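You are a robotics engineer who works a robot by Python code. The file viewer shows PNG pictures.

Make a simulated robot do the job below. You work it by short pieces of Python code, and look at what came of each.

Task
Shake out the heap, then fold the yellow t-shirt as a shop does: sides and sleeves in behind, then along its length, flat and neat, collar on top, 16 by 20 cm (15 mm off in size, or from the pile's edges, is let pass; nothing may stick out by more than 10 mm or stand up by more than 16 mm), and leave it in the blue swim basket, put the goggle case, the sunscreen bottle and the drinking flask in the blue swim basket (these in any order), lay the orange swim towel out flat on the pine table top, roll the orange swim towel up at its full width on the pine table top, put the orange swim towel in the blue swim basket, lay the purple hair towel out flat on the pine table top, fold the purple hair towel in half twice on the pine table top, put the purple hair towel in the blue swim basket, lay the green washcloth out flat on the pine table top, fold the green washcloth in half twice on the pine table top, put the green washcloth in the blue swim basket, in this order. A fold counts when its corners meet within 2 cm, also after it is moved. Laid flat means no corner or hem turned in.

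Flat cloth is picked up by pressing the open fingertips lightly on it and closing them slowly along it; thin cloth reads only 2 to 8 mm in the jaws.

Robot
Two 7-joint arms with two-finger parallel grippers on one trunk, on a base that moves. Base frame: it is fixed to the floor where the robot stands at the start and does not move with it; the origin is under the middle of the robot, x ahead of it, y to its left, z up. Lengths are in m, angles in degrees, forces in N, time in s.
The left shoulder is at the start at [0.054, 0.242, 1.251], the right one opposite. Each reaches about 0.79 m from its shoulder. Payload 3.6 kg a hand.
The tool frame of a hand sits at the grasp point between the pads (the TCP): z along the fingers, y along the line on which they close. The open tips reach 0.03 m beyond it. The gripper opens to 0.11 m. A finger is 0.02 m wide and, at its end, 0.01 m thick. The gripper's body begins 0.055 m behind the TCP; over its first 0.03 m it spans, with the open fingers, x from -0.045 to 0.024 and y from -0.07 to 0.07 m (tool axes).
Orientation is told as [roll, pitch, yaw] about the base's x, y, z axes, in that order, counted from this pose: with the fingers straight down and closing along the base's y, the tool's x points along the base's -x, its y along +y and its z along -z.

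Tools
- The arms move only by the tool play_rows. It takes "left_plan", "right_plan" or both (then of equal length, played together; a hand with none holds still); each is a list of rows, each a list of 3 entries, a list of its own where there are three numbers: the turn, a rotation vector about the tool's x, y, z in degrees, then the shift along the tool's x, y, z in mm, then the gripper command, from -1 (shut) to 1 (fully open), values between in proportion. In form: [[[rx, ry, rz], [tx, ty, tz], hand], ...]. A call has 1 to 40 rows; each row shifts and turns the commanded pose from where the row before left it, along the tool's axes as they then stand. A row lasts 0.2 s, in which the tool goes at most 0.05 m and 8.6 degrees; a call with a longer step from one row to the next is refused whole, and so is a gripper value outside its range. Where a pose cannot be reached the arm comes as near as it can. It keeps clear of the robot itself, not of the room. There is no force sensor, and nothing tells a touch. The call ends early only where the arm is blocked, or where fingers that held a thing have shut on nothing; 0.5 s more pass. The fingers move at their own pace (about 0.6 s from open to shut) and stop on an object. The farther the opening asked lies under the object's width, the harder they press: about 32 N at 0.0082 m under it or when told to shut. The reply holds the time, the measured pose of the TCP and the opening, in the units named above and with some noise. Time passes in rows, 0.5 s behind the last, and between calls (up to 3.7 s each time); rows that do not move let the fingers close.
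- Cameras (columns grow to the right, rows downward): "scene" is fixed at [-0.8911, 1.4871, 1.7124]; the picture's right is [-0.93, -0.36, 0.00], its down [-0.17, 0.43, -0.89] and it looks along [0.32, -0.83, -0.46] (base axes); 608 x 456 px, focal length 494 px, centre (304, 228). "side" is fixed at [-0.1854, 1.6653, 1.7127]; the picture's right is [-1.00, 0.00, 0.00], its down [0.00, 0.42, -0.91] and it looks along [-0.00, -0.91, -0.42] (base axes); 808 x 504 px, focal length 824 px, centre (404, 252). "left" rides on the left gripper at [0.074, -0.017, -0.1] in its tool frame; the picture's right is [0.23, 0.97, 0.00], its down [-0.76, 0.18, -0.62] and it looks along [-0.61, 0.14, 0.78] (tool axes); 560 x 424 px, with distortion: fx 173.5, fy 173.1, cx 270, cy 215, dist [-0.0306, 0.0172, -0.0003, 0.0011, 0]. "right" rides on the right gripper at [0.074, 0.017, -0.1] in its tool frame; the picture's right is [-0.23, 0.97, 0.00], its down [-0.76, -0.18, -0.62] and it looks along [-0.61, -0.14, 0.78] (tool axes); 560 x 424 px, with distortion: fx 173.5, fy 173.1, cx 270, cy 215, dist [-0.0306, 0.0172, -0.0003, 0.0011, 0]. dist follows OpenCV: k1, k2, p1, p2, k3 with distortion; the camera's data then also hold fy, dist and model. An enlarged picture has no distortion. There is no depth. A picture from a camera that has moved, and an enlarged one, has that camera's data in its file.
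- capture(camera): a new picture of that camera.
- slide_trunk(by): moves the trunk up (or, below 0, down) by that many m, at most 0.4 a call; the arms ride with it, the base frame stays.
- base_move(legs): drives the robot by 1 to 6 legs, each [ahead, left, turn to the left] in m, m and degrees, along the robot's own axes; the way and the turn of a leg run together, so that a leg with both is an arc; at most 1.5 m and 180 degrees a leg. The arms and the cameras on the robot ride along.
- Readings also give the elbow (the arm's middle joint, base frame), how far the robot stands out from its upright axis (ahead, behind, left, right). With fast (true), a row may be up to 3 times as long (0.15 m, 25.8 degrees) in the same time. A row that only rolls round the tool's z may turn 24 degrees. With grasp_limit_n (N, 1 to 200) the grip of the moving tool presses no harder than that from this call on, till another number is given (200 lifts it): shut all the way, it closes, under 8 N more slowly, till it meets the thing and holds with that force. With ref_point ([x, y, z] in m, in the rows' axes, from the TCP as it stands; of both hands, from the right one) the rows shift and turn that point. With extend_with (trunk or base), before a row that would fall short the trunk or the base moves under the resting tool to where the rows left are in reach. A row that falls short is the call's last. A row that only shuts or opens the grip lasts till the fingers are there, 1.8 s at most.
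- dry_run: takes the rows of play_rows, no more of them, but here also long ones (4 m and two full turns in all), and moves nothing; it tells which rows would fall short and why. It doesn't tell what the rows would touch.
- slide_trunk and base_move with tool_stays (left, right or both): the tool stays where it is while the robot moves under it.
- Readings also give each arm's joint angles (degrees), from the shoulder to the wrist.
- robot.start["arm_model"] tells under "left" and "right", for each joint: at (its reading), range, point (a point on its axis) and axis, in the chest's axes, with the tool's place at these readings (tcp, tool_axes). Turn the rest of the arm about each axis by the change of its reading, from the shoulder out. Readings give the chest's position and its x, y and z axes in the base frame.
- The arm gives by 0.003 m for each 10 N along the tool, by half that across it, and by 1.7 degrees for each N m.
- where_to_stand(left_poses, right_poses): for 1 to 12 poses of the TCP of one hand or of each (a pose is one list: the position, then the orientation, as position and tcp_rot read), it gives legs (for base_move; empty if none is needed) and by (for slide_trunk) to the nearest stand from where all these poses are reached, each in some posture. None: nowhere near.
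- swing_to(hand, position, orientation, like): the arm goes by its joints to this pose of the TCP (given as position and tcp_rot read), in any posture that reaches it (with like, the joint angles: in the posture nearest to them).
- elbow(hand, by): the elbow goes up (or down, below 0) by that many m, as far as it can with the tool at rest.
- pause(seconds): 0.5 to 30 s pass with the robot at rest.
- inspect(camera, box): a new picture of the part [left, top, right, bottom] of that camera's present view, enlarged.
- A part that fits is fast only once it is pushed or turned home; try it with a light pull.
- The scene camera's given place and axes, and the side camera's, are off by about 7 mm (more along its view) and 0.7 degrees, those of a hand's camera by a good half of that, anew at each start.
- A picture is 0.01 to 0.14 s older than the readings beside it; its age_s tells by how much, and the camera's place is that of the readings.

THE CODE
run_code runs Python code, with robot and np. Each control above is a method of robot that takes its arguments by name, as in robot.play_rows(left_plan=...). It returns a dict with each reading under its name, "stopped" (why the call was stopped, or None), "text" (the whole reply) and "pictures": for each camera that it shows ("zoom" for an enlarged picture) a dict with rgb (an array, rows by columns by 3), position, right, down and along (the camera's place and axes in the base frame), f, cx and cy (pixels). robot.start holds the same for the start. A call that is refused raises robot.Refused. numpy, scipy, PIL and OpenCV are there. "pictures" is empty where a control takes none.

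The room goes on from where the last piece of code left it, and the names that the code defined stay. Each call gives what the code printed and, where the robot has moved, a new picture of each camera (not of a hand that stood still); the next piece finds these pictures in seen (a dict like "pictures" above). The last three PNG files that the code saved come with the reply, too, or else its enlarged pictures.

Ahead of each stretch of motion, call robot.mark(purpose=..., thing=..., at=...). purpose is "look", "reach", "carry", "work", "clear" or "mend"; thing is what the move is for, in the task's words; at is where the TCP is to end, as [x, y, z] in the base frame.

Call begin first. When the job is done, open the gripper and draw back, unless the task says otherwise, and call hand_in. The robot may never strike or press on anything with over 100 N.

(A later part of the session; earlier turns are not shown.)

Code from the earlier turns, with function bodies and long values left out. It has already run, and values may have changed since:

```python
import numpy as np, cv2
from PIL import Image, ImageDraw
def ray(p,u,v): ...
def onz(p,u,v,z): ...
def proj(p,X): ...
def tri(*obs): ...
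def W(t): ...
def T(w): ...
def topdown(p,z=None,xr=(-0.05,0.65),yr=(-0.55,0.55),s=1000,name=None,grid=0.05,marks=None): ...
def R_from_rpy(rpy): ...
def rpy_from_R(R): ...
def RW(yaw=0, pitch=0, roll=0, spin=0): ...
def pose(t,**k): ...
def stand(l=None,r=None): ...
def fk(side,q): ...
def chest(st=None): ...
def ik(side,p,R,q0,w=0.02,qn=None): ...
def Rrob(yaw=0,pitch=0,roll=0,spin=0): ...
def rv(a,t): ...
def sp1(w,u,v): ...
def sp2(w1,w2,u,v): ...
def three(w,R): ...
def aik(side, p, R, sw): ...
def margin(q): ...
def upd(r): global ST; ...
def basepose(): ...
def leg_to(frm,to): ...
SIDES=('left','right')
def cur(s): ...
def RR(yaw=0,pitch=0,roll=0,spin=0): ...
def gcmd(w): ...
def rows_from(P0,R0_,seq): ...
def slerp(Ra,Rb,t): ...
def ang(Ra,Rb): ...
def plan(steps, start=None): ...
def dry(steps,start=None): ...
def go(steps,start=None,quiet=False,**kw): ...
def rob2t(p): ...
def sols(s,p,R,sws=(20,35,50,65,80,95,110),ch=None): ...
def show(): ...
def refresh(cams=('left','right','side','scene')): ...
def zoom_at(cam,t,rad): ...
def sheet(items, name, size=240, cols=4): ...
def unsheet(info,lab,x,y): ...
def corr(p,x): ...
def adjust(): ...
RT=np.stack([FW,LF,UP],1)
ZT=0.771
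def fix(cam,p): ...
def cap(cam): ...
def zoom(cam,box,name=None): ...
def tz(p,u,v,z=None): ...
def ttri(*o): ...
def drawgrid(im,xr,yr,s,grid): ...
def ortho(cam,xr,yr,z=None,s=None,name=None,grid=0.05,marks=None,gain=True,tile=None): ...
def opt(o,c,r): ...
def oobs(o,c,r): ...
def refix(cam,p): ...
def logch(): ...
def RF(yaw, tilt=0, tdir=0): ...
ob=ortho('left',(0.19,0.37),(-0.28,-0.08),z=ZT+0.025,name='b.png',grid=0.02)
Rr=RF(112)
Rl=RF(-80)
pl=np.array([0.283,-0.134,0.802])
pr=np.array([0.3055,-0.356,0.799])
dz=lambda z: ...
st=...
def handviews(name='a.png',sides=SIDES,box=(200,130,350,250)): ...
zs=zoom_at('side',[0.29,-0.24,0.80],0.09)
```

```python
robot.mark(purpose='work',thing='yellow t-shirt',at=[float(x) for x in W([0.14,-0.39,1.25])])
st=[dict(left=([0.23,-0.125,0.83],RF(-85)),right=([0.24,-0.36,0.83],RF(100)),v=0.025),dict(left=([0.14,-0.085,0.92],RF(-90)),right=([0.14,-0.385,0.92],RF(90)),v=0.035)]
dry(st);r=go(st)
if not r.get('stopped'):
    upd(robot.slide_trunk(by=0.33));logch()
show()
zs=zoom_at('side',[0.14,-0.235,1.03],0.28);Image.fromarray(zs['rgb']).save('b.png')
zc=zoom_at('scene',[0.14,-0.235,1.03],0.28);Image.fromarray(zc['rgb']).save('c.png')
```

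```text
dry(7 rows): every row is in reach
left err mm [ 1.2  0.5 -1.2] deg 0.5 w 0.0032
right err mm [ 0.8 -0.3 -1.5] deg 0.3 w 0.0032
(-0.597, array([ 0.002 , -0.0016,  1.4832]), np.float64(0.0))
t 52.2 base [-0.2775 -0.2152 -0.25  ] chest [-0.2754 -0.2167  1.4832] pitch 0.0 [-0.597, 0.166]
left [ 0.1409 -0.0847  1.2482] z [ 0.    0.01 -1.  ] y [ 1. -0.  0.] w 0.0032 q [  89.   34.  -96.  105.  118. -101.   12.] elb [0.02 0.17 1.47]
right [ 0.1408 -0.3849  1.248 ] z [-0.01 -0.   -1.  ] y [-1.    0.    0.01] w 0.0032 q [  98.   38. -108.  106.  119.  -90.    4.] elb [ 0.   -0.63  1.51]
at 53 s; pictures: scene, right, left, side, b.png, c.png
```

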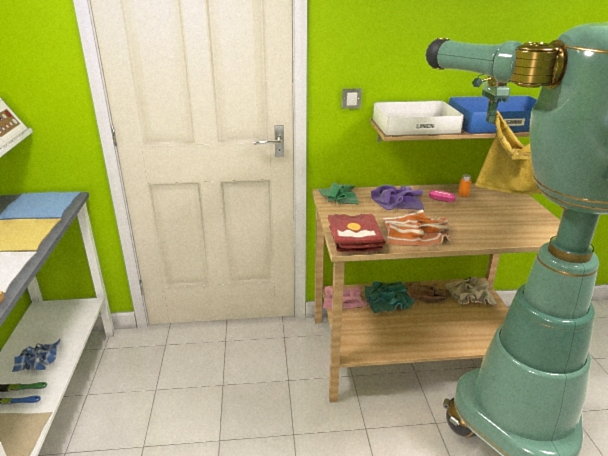

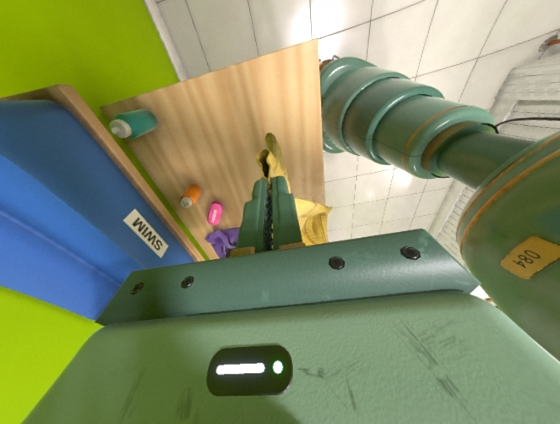

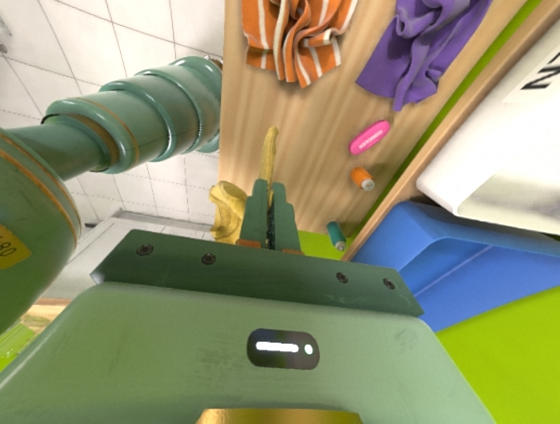

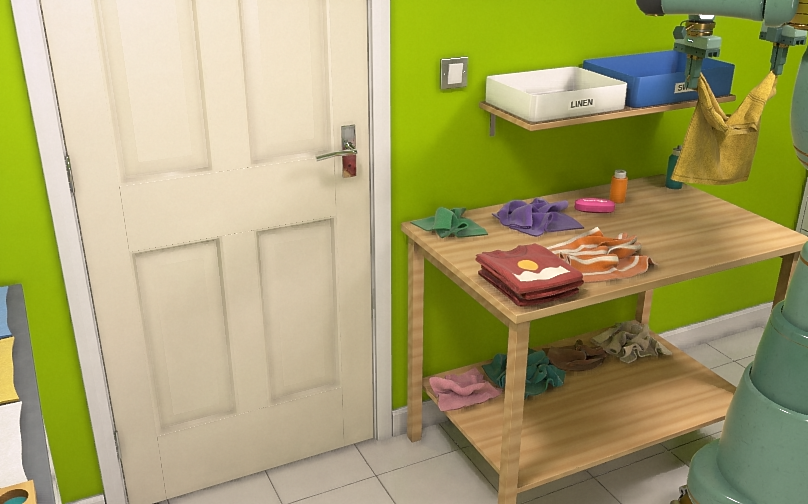

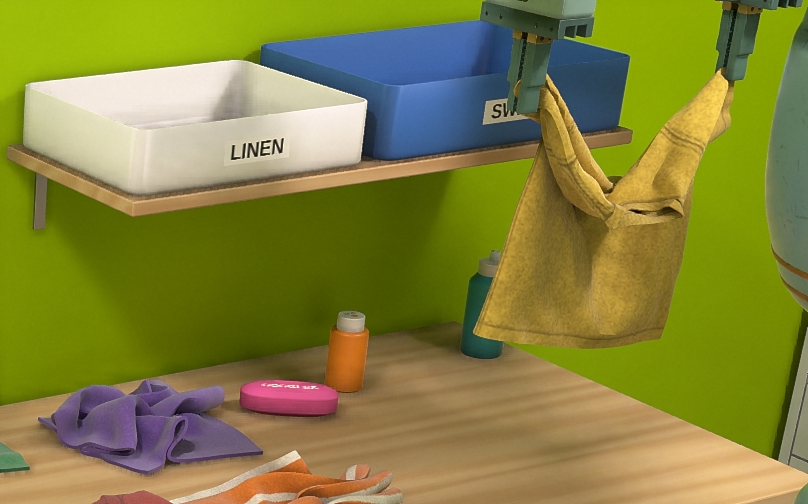

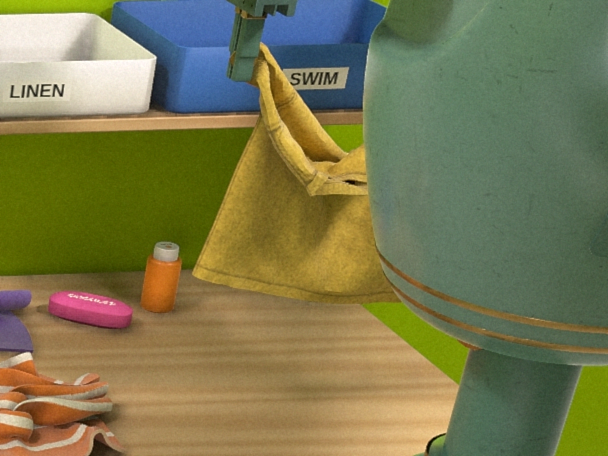

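```python
def onX(p,u,v,X):
    o,d=ray(p,u,v);o=T(o);d=d@RT;return o+d*(X-o[0])/d[0]
print(ttri((zs,473,333),(zc,192,275)),ttri((zs,610,228),(zc,309,195)))
for n,u,v in [('hemL',473,333),('hemR',662,338),('armpitL',541,142),('armpitR',701,165),('gl',541,80),('gr',722,73)]: print(n,onX(zs,u,v,0.14))
go([dict(left=([0.14,-0.03,1.248],),right=([0.14,-0.44,1.248],),v=0.015)])
zs=zoom_at('side',[0.14,-0.235,1.06],0.22);Image.fromarray(zs['rgb']).save('b.png')
zc=zoom_at('scene',[0.14,-0.2,1.06],0.22);Image.fromarray(zc['rgb']).save('c.png')
```

```text
(array([ 0.1599, -0.0806,  0.9648]), [0.0016, 0.0016]) (array([ 0.0682, -0.1593,  1.0999]), [0.0011, 0.0011])
hemL [ 0.14   -0.0603  0.9761]
hemR [ 0.14   -0.3532  0.9249]
armpitL [ 0.14   -0.1162  1.1807]
armpitR [ 0.14   -0.3627  1.1278]
gl [ 0.14   -0.1025  1.2475]
gr [ 0.14   -0.3679  1.2299]
left err mm [ 0.3 -0.   1. ] deg 0.4 w 0.0032
right err mm [-1.  -0.5  0.6] deg 0.0 w 0.0032
at 54 s; pictures: scene, right, left, side, b.png, c.png
```

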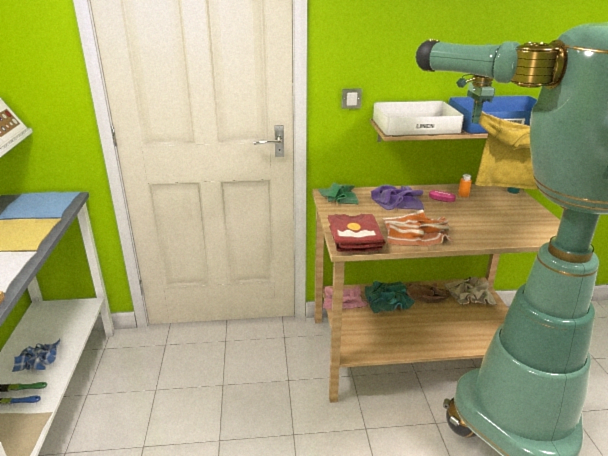

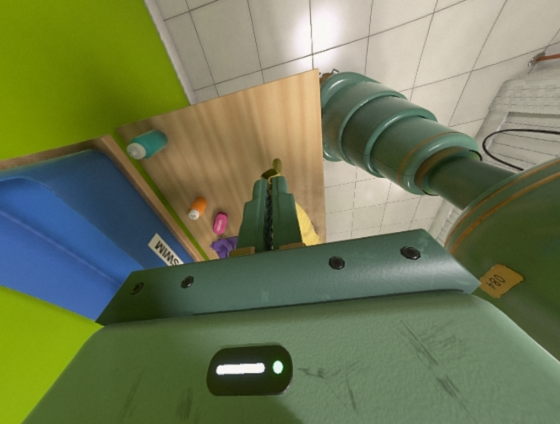

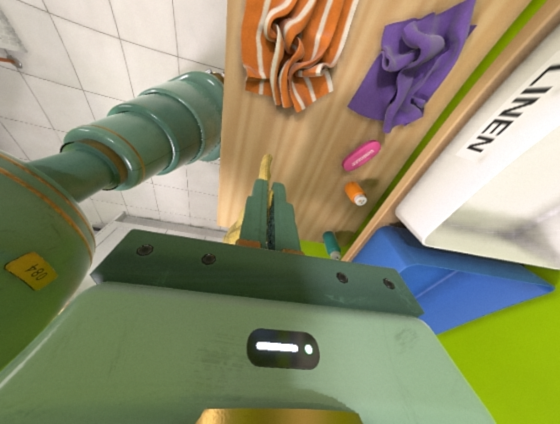

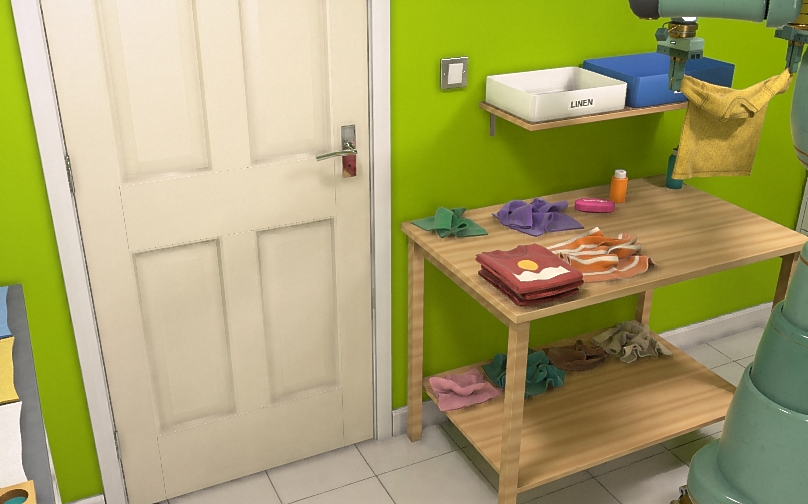

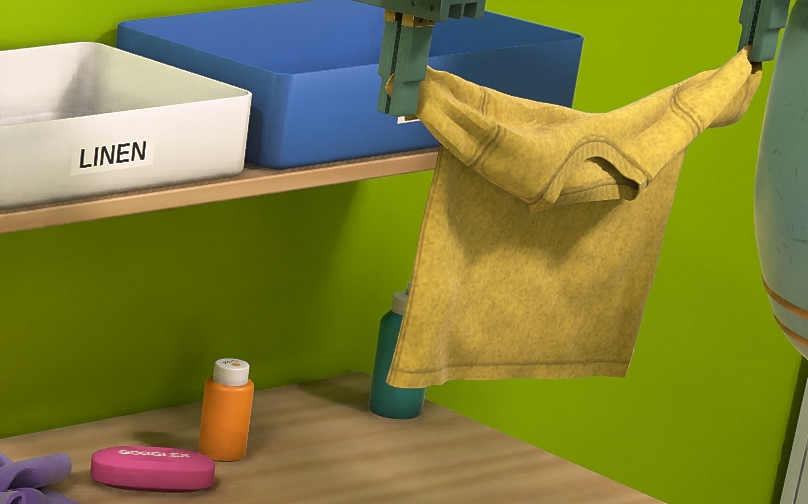

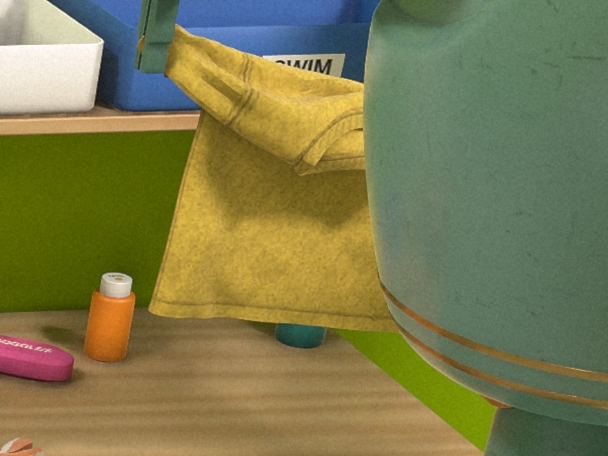

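```python
def both(x,z,yc=-0.235,half=0.205,**k): return dict(left=([x,yc+half,z],),right=([x,yc-half,z],),**k)
robot.mark(purpose='work',thing='yellow t-shirt',at=[float(x) for x in W([0.12,-0.44,1.25])])
sh=[both(0.13,1.15,v=0.15),dict(left=(),right=()),both(0.12,1.26,v=0.15),dict(left=(),right=()),both(0.11,1.15,v=0.15),dict(left=(),right=()),both(0.10,1.25,v=0.15)]
r=go(sh,fast=True)
zs=zoom_at('side',[0.10,-0.235,1.08],0.22);Image.fromarray(zs['rgb']).save('a.png')
st=[both(-0.035,1.12,v=0.03),both(-0.035,0.97,v=0.035),both(0.12,0.93,v=0.025)]
dry(st);show()
```

```text
left err mm [ 0.6 -0.2 -0.8] deg 0.1 w 0.0032
right err mm [ 1.2  0.2 -0.4] deg 0.0 w 0.0032
dry(19 rows): every row is in reach
t 56.3 base [-0.2775 -0.2151 -0.25  ] chest [-0.2744 -0.2167  1.4831] pitch 0.0 [-0.597, 0.166]
left [ 0.1006 -0.0302  1.2492] z [-0.    0.01 -1.  ] y [ 1. -0. -0.] w 0.0032 q [  89.   46.  -96.  117.  117. -102.   13.] elb [-0.02  0.23  1.47]
right [ 0.1012 -0.4398  1.2496] z [-0.01 -0.   -1.  ] y [-1.    0.    0.01] w 0.0032 q [  99.   51. -108.  118.  117.  -92.    4.] elb [-0.04 -0.68  1.5 ]
at 57 s; pictures: scene, right, left, side, a.png
```

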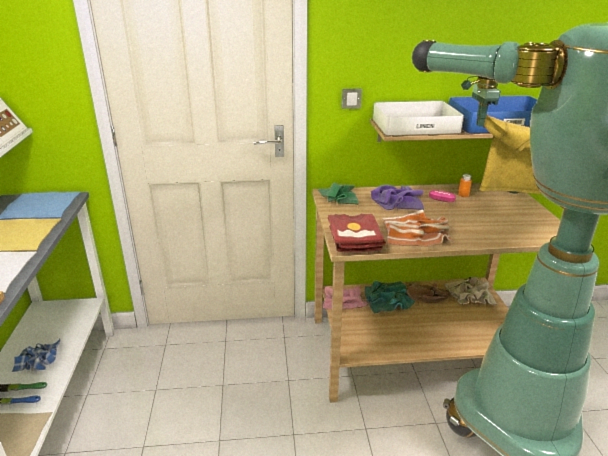

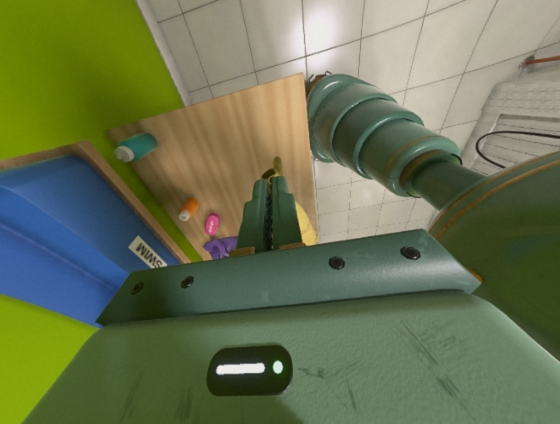

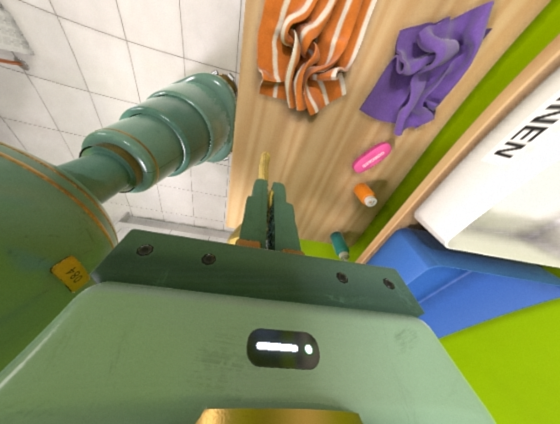

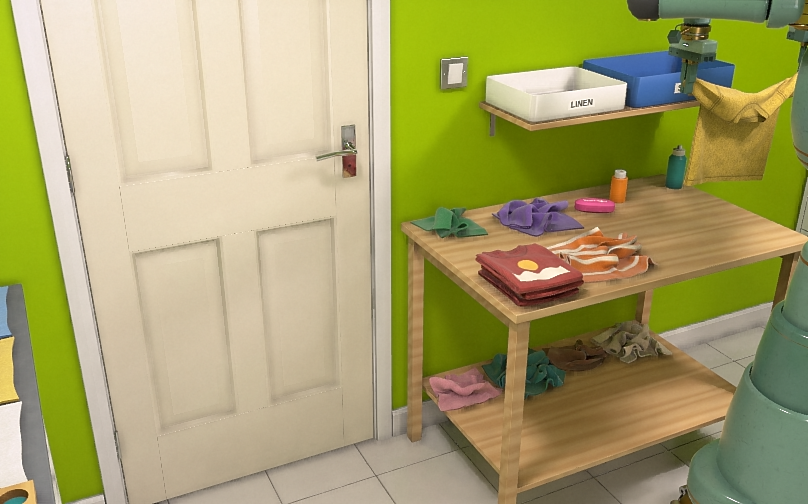

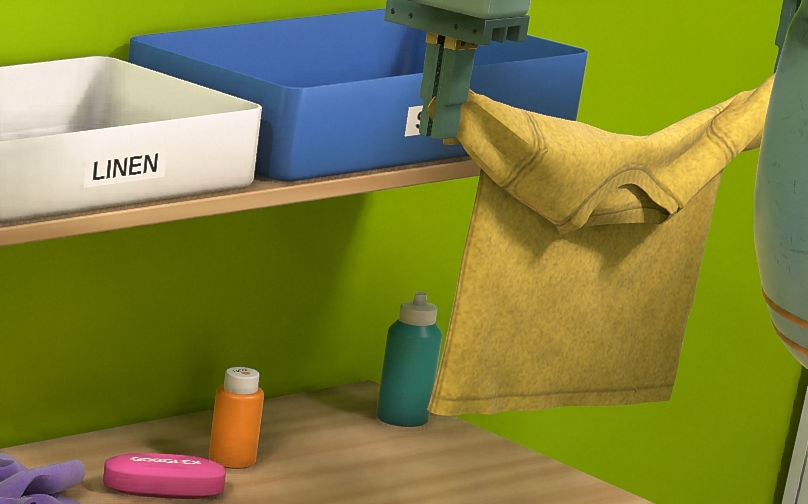

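```python
robot.mark(purpose='work',thing='yellow t-shirt',at=[float(x) for x in W([0.27,-0.445,0.82])])
st=[both(-0.035,1.12,half=0.212,v=0.03),both(-0.04,0.97,half=0.212,v=0.035),both(0.12,0.92,half=0.212,v=0.025)]
r=go(st)
zs=zoom_at('side',[0.08,-0.235,0.85],0.2);Image.fromarray(zs['rgb']).save('a.png')
if not r.get('stopped'):
    upd(robot.slide_trunk(by=-0.30,tool_stays='both'));logch();show()
zs=zoom_at('side',[0.08,-0.235,0.85],0.2);Image.fromarray(zs['rgb']).save('b.png')
```

```text
left err mm [-0.  -1.2  1. ] deg 0.3 w 0.0032
right err mm [-0.4  0.6  1.2] deg 0.4 w 0.0032
(-0.297, array([ 0.0531, -0.0019,  1.1838]), np.float64(8.7))
t 66.5 base [-0.2775 -0.2152 -0.25  ] chest [-0.2244 -0.217   1.1838] pitch 8.7 [-0.297, 0.466]
left [ 0.12   -0.0233  0.921 ] z [-0.    0.01 -1.  ] y [ 1. -0. -0.] w 0.0032 q [  95.   49. -100.  124.  111.  -97.   15.] elb [0.02 0.24 1.16]
right [ 0.1192 -0.4462  0.922 ] z [-0.01 -0.   -1.  ] y [-1.    0.01  0.01] w 0.0032 q [ 106.   54. -113.  124.  110.  -88.    6.] elb [-0.  -0.7  1.2]
at 67 s; pictures: scene, right, left, side, a.png, b.png
```

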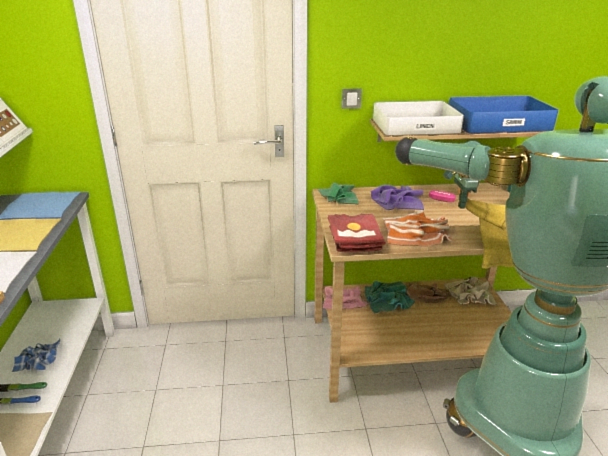

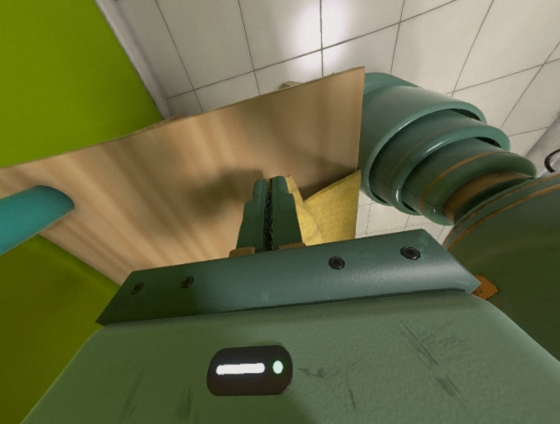

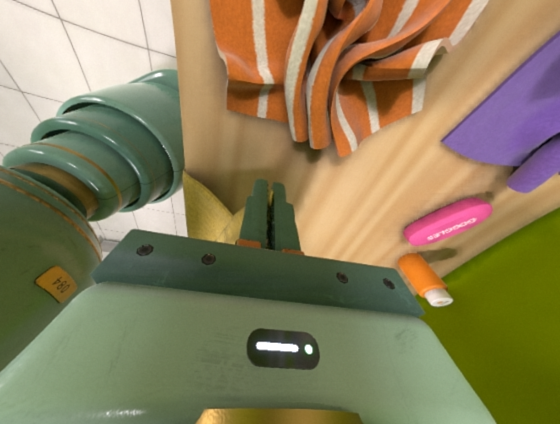

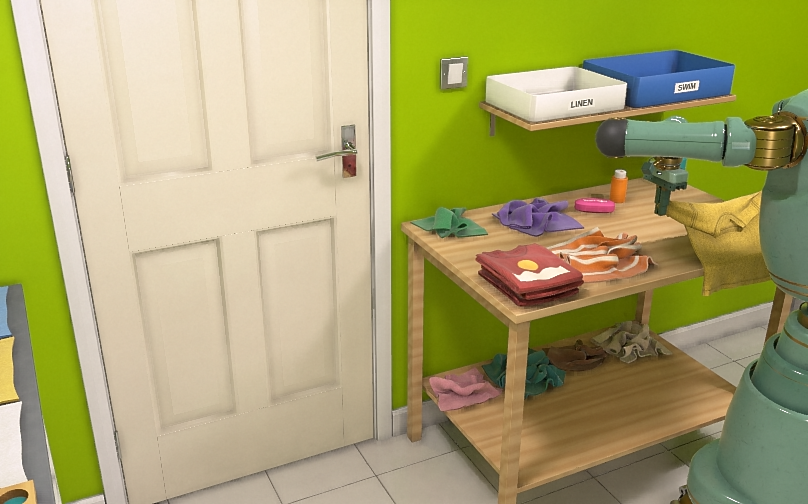

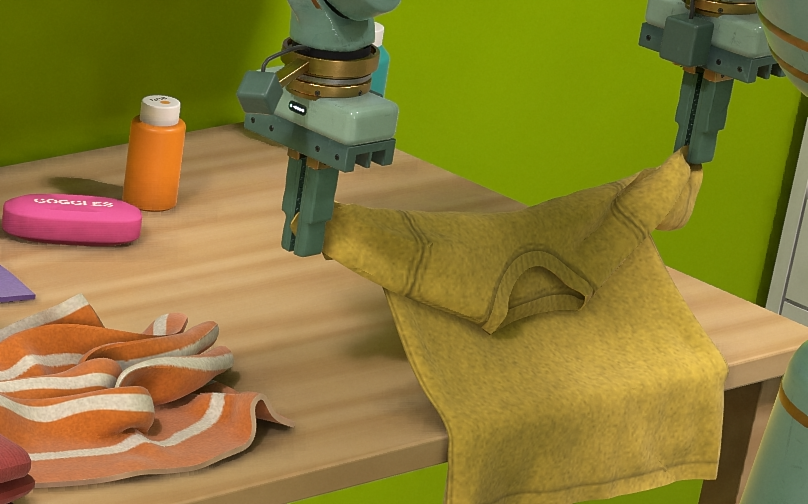

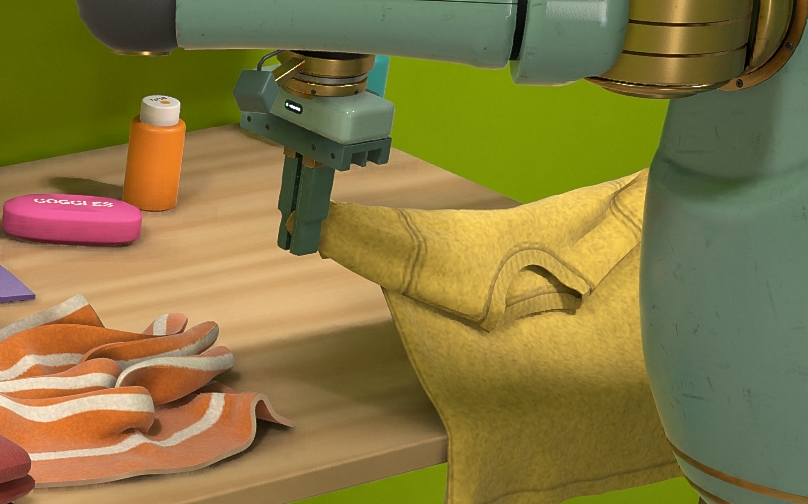

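```python
st=[both(0.24,0.85,half=0.212,v=0.025),both(0.275,0.815,half=0.214,v=0.02)]
r=go(st);show()
zs=zoom_at('side',[0.17,-0.235,0.79],0.16);Image.fromarray(zs['rgb']).save('a.png')
ob=ortho('side',(-0.06,0.46),(-0.52,0.05),name='b.png')
```

```text
left err mm [-0.2 -0.8 -0.6] deg 0.1 w 0.0032
right err mm [ 0.   0.3 -1.3] deg 0.2 w 0.0032
t 69.1 base [-0.2775 -0.2152 -0.25  ] chest [-0.2244 -0.2169  1.1838] pitch 8.7 [-0.297, 0.466]
left [ 0.2748 -0.0218  0.8144] z [ 0.  0. -1.] y [ 1. -0. -0.] w 0.0032 q [ 81.  30. -94.  75. 104. -88. -18.] elb [0.07 0.16 1.09]
right [ 0.275  -0.4487  0.8137] z [-0.01 -0.   -1.  ] y [-1.    0.01  0.01] w 0.0032 q [  88.   33. -106.   75.  109.  -79.  -24.] elb [ 0.06 -0.61  1.12]
b.png side scale 1500 cam at [-1.401  1.478  1.715]
at 69 s; pictures: scene, right, left, side, a.png, b.png
```

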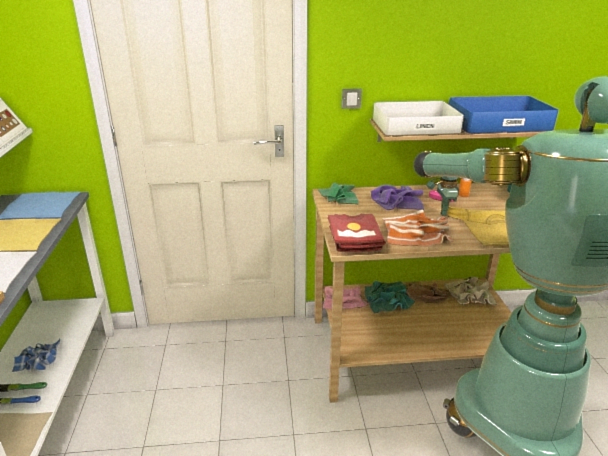

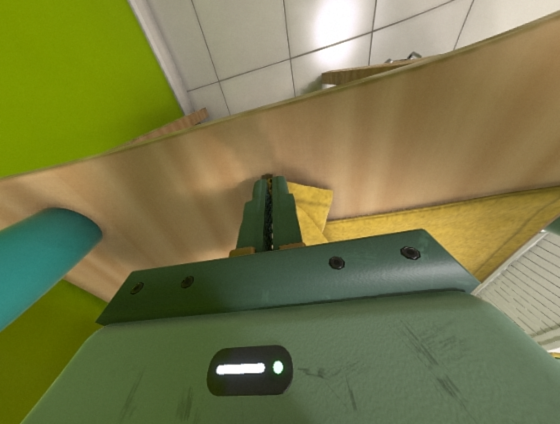

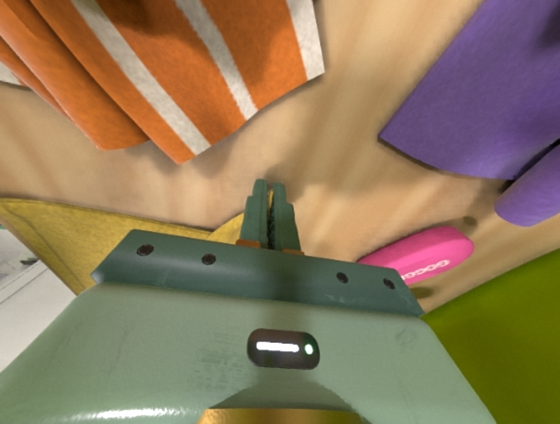

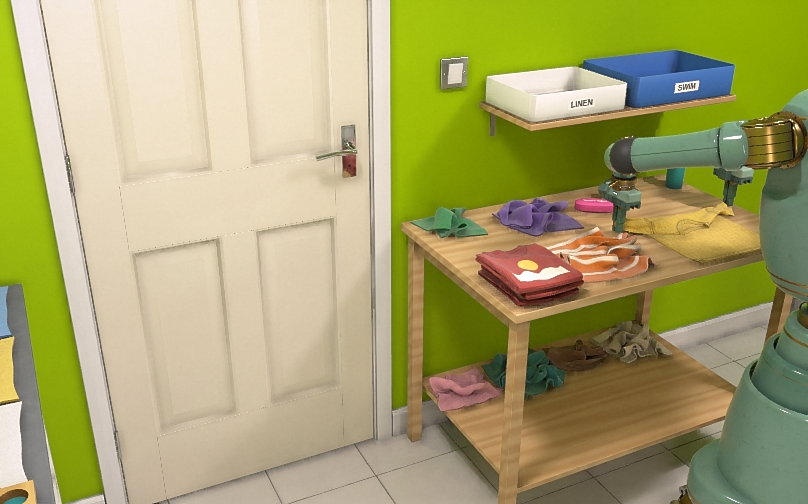

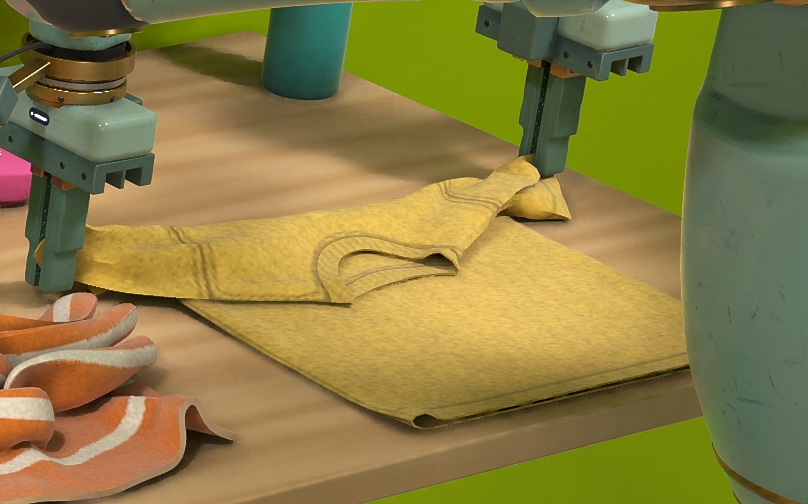

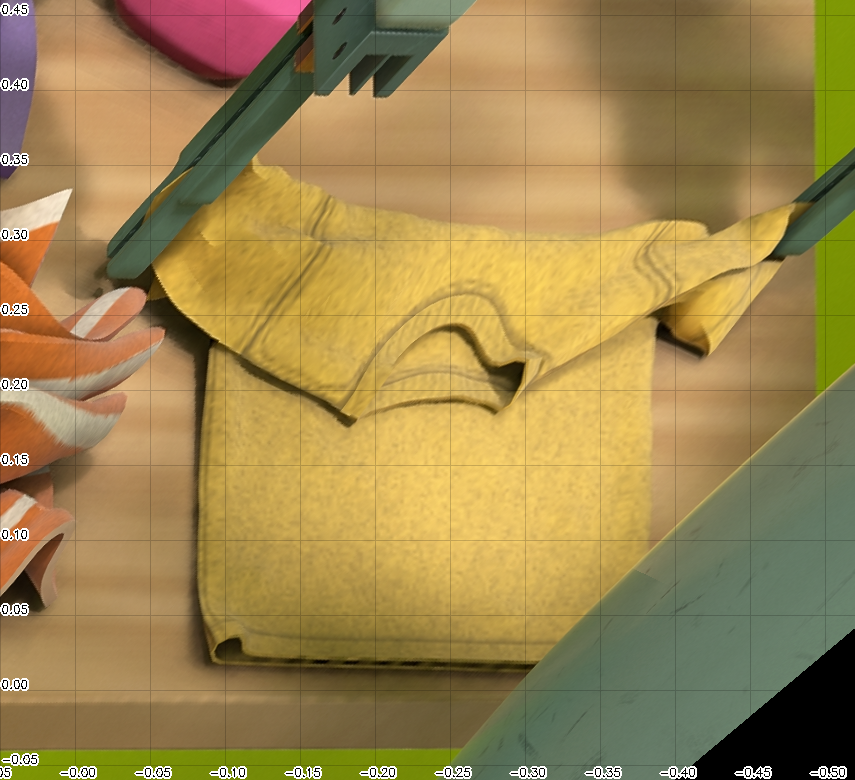

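```python
robot.mark(purpose='reach',thing='yellow t-shirt',at=[float(x) for x in W([0.18,-0.36,0.93])])
st=[dict(left=([0.275,-0.018,0.815],None,0.035),right=([0.275,-0.452,0.815],None,0.035),n=2),
    dict(left=([0.275,-0.005,0.87],),right=([0.275,-0.465,0.87],),v=0.03),
    dict(left=([0.17,-0.09,0.93],RF(-90,20,0),0.04),right=([0.17,-0.38,0.93],RF(90,20,0),0.04))]
go(st);show()
zs=zoom_at('side',[0.22,-0.235,0.79],0.13);Image.fromarray(zs['rgb']).save('a.png')
ol=ortho('left',(0.10,0.36),(-0.26,0.04),z=ZT+0.008,name='b.png',grid=0.02)
orr=ortho('right',(0.10,0.36),(-0.51,-0.21),z=ZT+0.008,name='c.png',grid=0.02)
```

```text
left err mm [0.1 0.7 0.3] deg 0.2 w 0.0403
right err mm [-0.8 -1.4  0.2] deg 0.5 w 0.0403
t 71.4 base [-0.2775 -0.2152 -0.25  ] chest [-0.224  -0.217   1.1835] pitch 8.7 [-0.297, 0.466]
left [ 0.1701 -0.0893  0.9303] z [ 0.34 -0.   -0.94] y [0.94 0.   0.34] w 0.0403 q [  94.   38. -100.  124.   89.  -97.   29.] elb [0.06 0.19 1.16]
right [ 0.1692 -0.3814  0.9302] z [ 0.35  0.   -0.94] y [-0.94 -0.   -0.35] w 0.0403 q [ 104.   43. -111.  126.   86.  -86.   24.] elb [ 0.04 -0.65  1.19]
b.png left scale 3000 cam at [ 0.119 -0.013  1.014]
c.png right scale 3000 cam at [ 0.123 -0.452  1.016]
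at 71 s; pictures: scene, right, left, side, a.png, b.png, c.png
```

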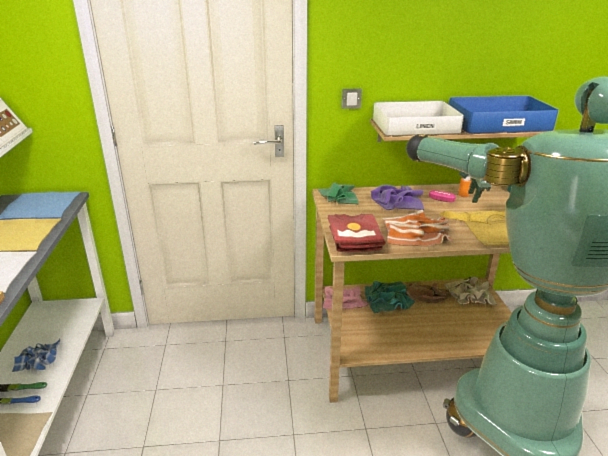

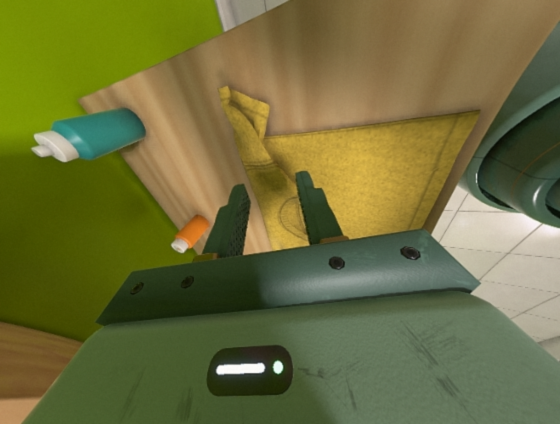

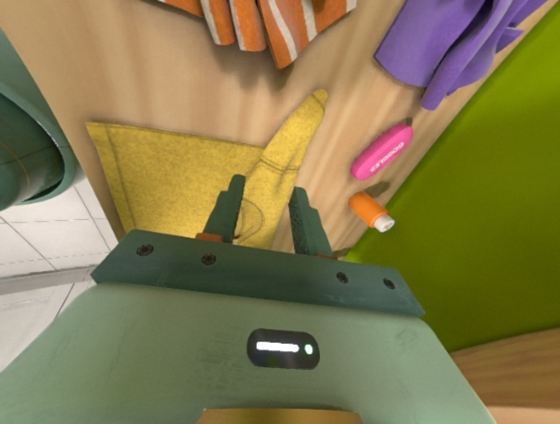

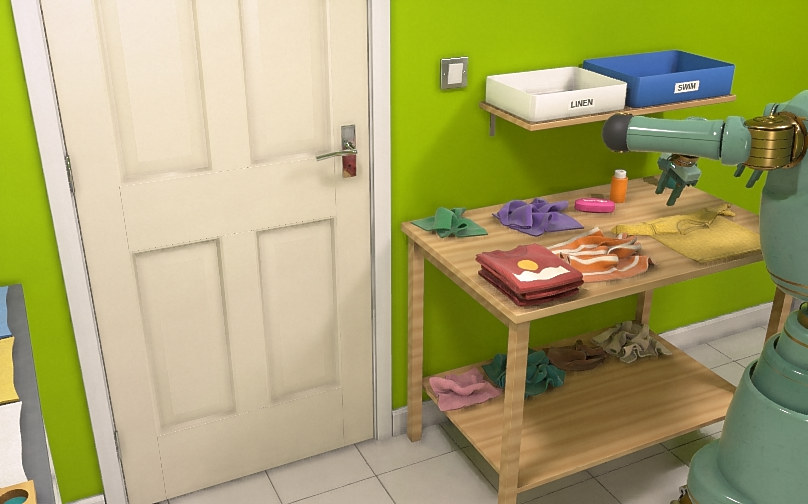

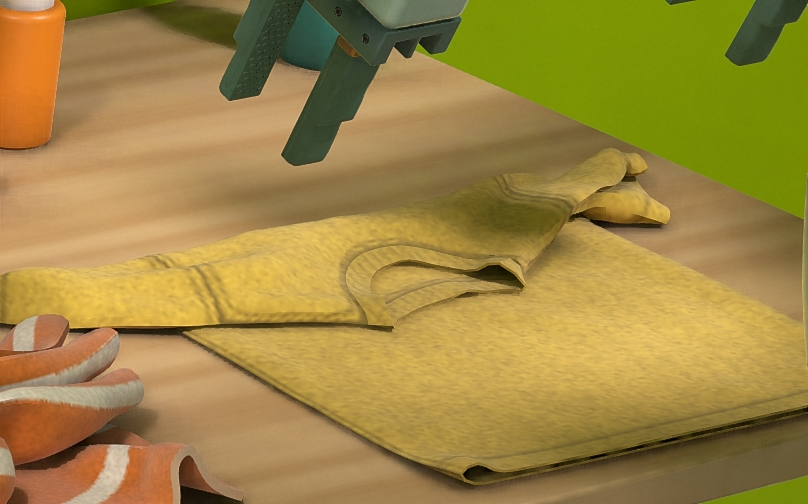

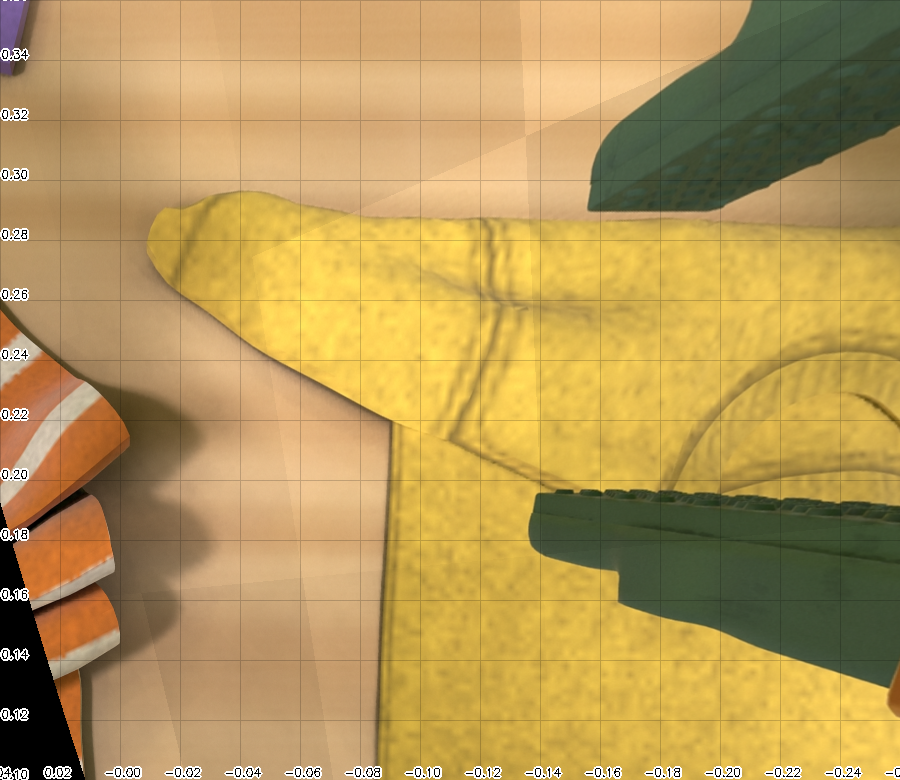

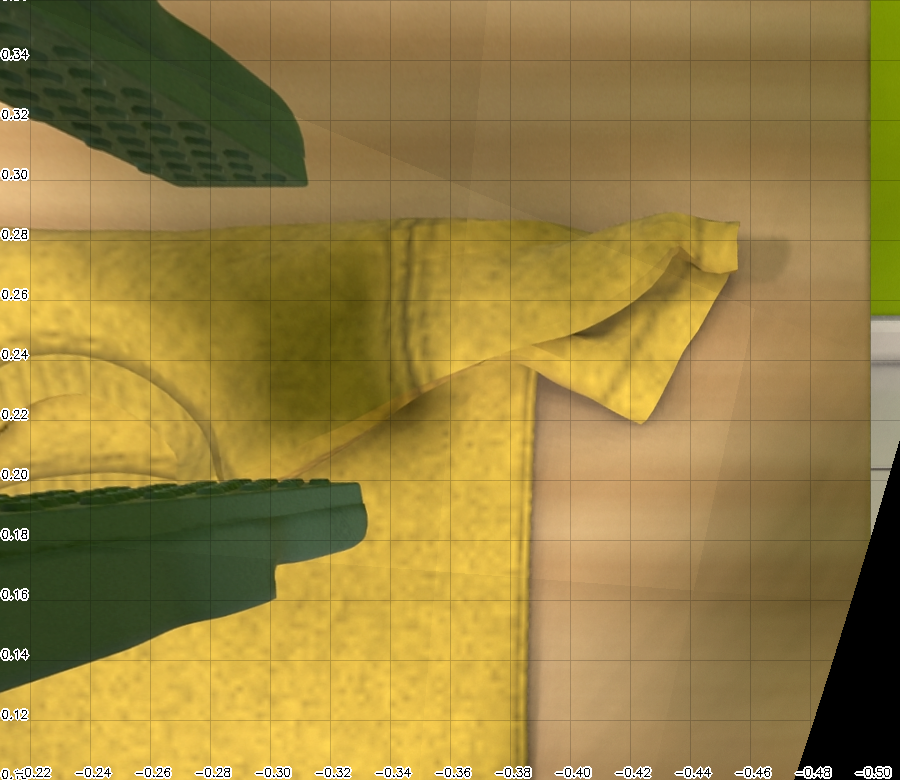

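```python
print('Lsh',ttri(oobs(ol,450,440),(zs,232,322)))
print('Rsh',ttri(oobs(orr,422,391),(zs,568,208)))
print('Lbody',ttri(oobs(ol,392,422),(zs,186,329)))
z1=zoom_at('side',[0.21,-0.12,0.78],0.04);z2=zoom_at('side',[0.23,-0.34,0.78],0.04)
z3=zoom_at('left',[0.21,-0.11,0.78],0.04);z4=zoom_at('right',[0.23,-0.35,0.78],0.04)
def rs(im,h=400): return cv2.resize(np.ascontiguousarray(im),(int(im.shape[1]*h/im.shape[0]),h))
Image.fromarray(np.concatenate([rs(z1['rgb']),rs(z2['rgb'])],1)).save('a.png')
Image.fromarray(np.concatenate([rs(z3['rgb']),rs(z4['rgb'])],1)).save('b.png')
```

```text
Lsh (array([ 0.2122, -0.1113,  0.7788]), [0.0018, 0.0018])
Rsh (array([ 0.226 , -0.3548,  0.7917]), [0.0021, 0.0021])
Lbody (array([ 0.221 , -0.0921,  0.7749]), [0.0001, 0.0001])
at 71 s; pictures: a.png, b.png
```

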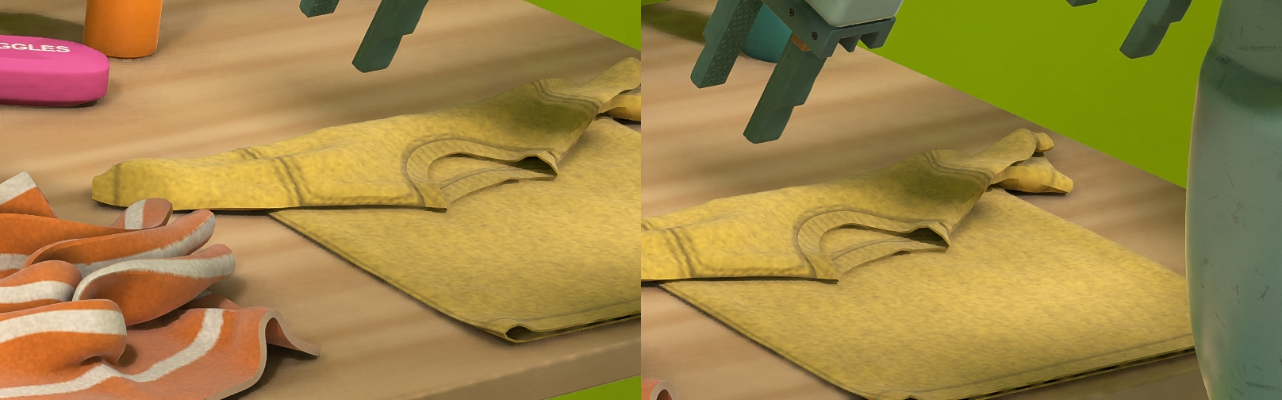

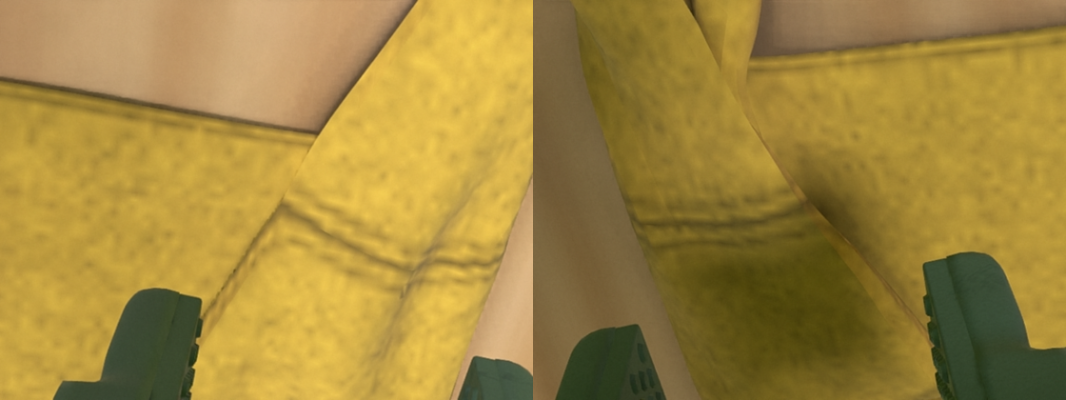

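```python
ZC={'left':0.8044,'right':0.799}
def tipz(s,h): return ZC[s]+h
def ydir(psi): a=np.radians(psi);return np.array([-np.sin(a),np.cos(a),0])
robot.mark(purpose='reach',thing='yellow t-shirt',at=[float(x) for x in W([0.228,-0.341,0.806])])
upd(robot.slide_trunk(by=-0.07));logch()
pl=np.array([0.207,-0.122,tipz('left',0.0045)])+0.008*ydir(-115);pr=np.array([0.221,-0.345,tipz('right',0.007)])-0.006*ydir(117)
st=[dict(left=(pl+dz(0.03),RF(-115),0.036),right=(pr+dz(0.04),RF(117),0.036)),dict(left=(pl,),right=(pr,),v=0.014)]
flip=[dict(left=([0.24,-0.122,0.855],RF(-105,4)),right=([0.25,-0.345,0.85],RF(105,4)),v=0.025),dict(left=([0.30,-0.122,0.865],RF(-88,10)),right=([0.30,-0.348,0.86],RF(88,10)),v=0.025),dict(left=([0.345,-0.124,0.835],RF(-72,12)),right=([0.345,-0.35,0.83],RF(72,12)),v=0.025),dict(left=([0.365,-0.124,0.812],RF(-65,10)),right=([0.365,-0.35,0.807],RF(65,10)),v=0.015)]
dry(st+flip);go(st);show();handviews()
```

```text
(-0.227, array([ 0.0788, -0.0016,  1.1126]), np.float64(12.8))
dry(20 rows): every row is in reach
left err mm [ 0.6 -0.3  0. ] deg 0.4 w 0.0364
right err mm [ 0.  -0.2 -0.6] deg 0.2 w 0.0364
t 74.9 base [-0.2775 -0.2152 -0.25  ] chest [-0.1982 -0.2167  1.1126] pitch 12.8 [-0.227, 0.536]
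left [ 0.2149 -0.1257  0.8089] z [ 0.  0. -1.] y [ 0.9  -0.43  0.  ] w 0.0364 q [ 92.  26. -96.  99. 108. -97. -12.] elb [0.11 0.14 1.05]
right [ 0.2264 -0.3425  0.8054] z [-0. -0. -1.] y [-0.89 -0.45  0.  ] w 0.0364 q [ 94.  31. -98.  98. 108. -94. -20.] elb [ 0.1  -0.59  1.06]
at 75 s; pictures: scene, right, left, side, a.png
```

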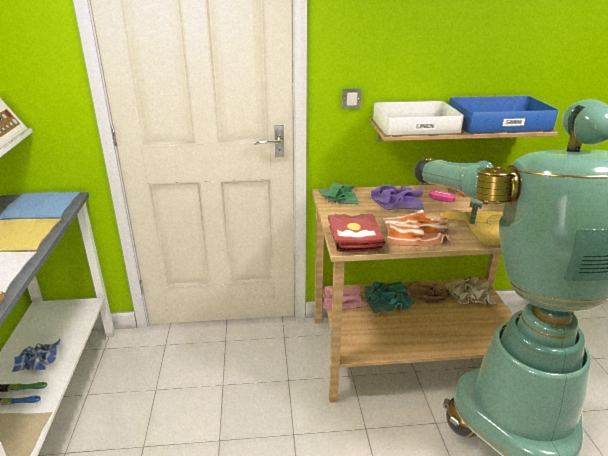

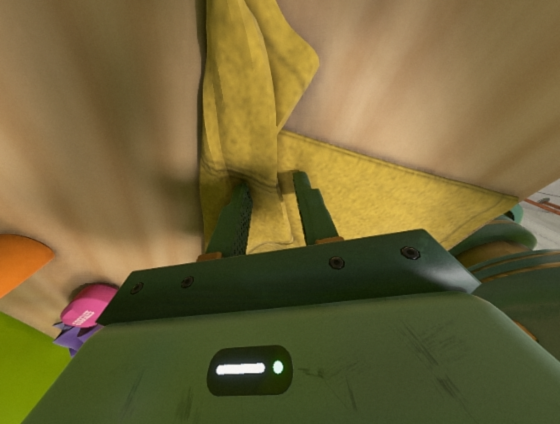

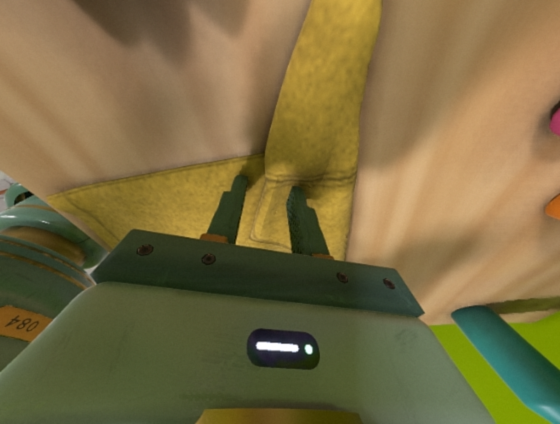

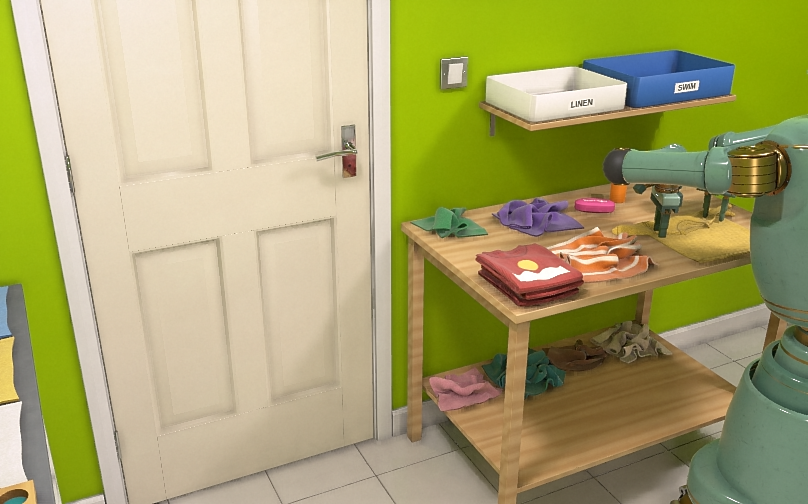

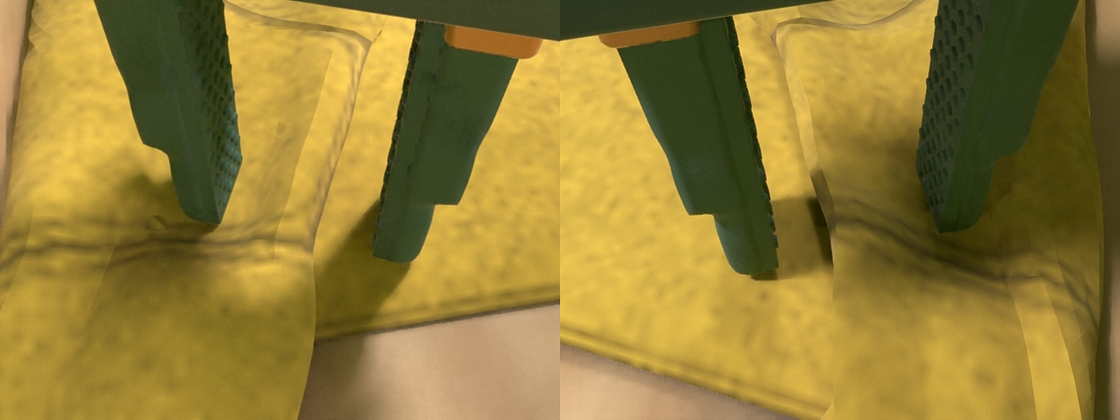

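```python
robot.mark(purpose='work',thing='yellow t-shirt',at=[float(x) for x in W([0.365,-0.35,0.807])])
pl2=cur('left')[0]+0.010*ydir(-115);pr2=cur('right')[0]-0.012*ydir(117)
go([dict(left=(pl2,None,0.0),right=(pr2,None,0.0),n=5,slow=True),dict(left=(),right=(),n=1)])
handviews('a.png')
go(flip[:1]);handviews('b.png',box=(170,100,380,260))
zs=zoom_at('side',[0.22,-0.235,0.80],0.13);Image.fromarray(zs['rgb']).save('c.png')
```

```text
left err mm [-0.5 -0.  -0.4] deg 0.1 w 0.0022
right err mm [-0.1 -0.1  0.4] deg 0.1 w 0.0025
left err mm [ 0.  -0.5  0.1] deg 0.4 w 0.0022
right err mm [ 0.5  0.8 -1.1] deg 0.2 w 0.0025
at 77 s; pictures: scene, right, left, side, a.png, b.png, c.png
```

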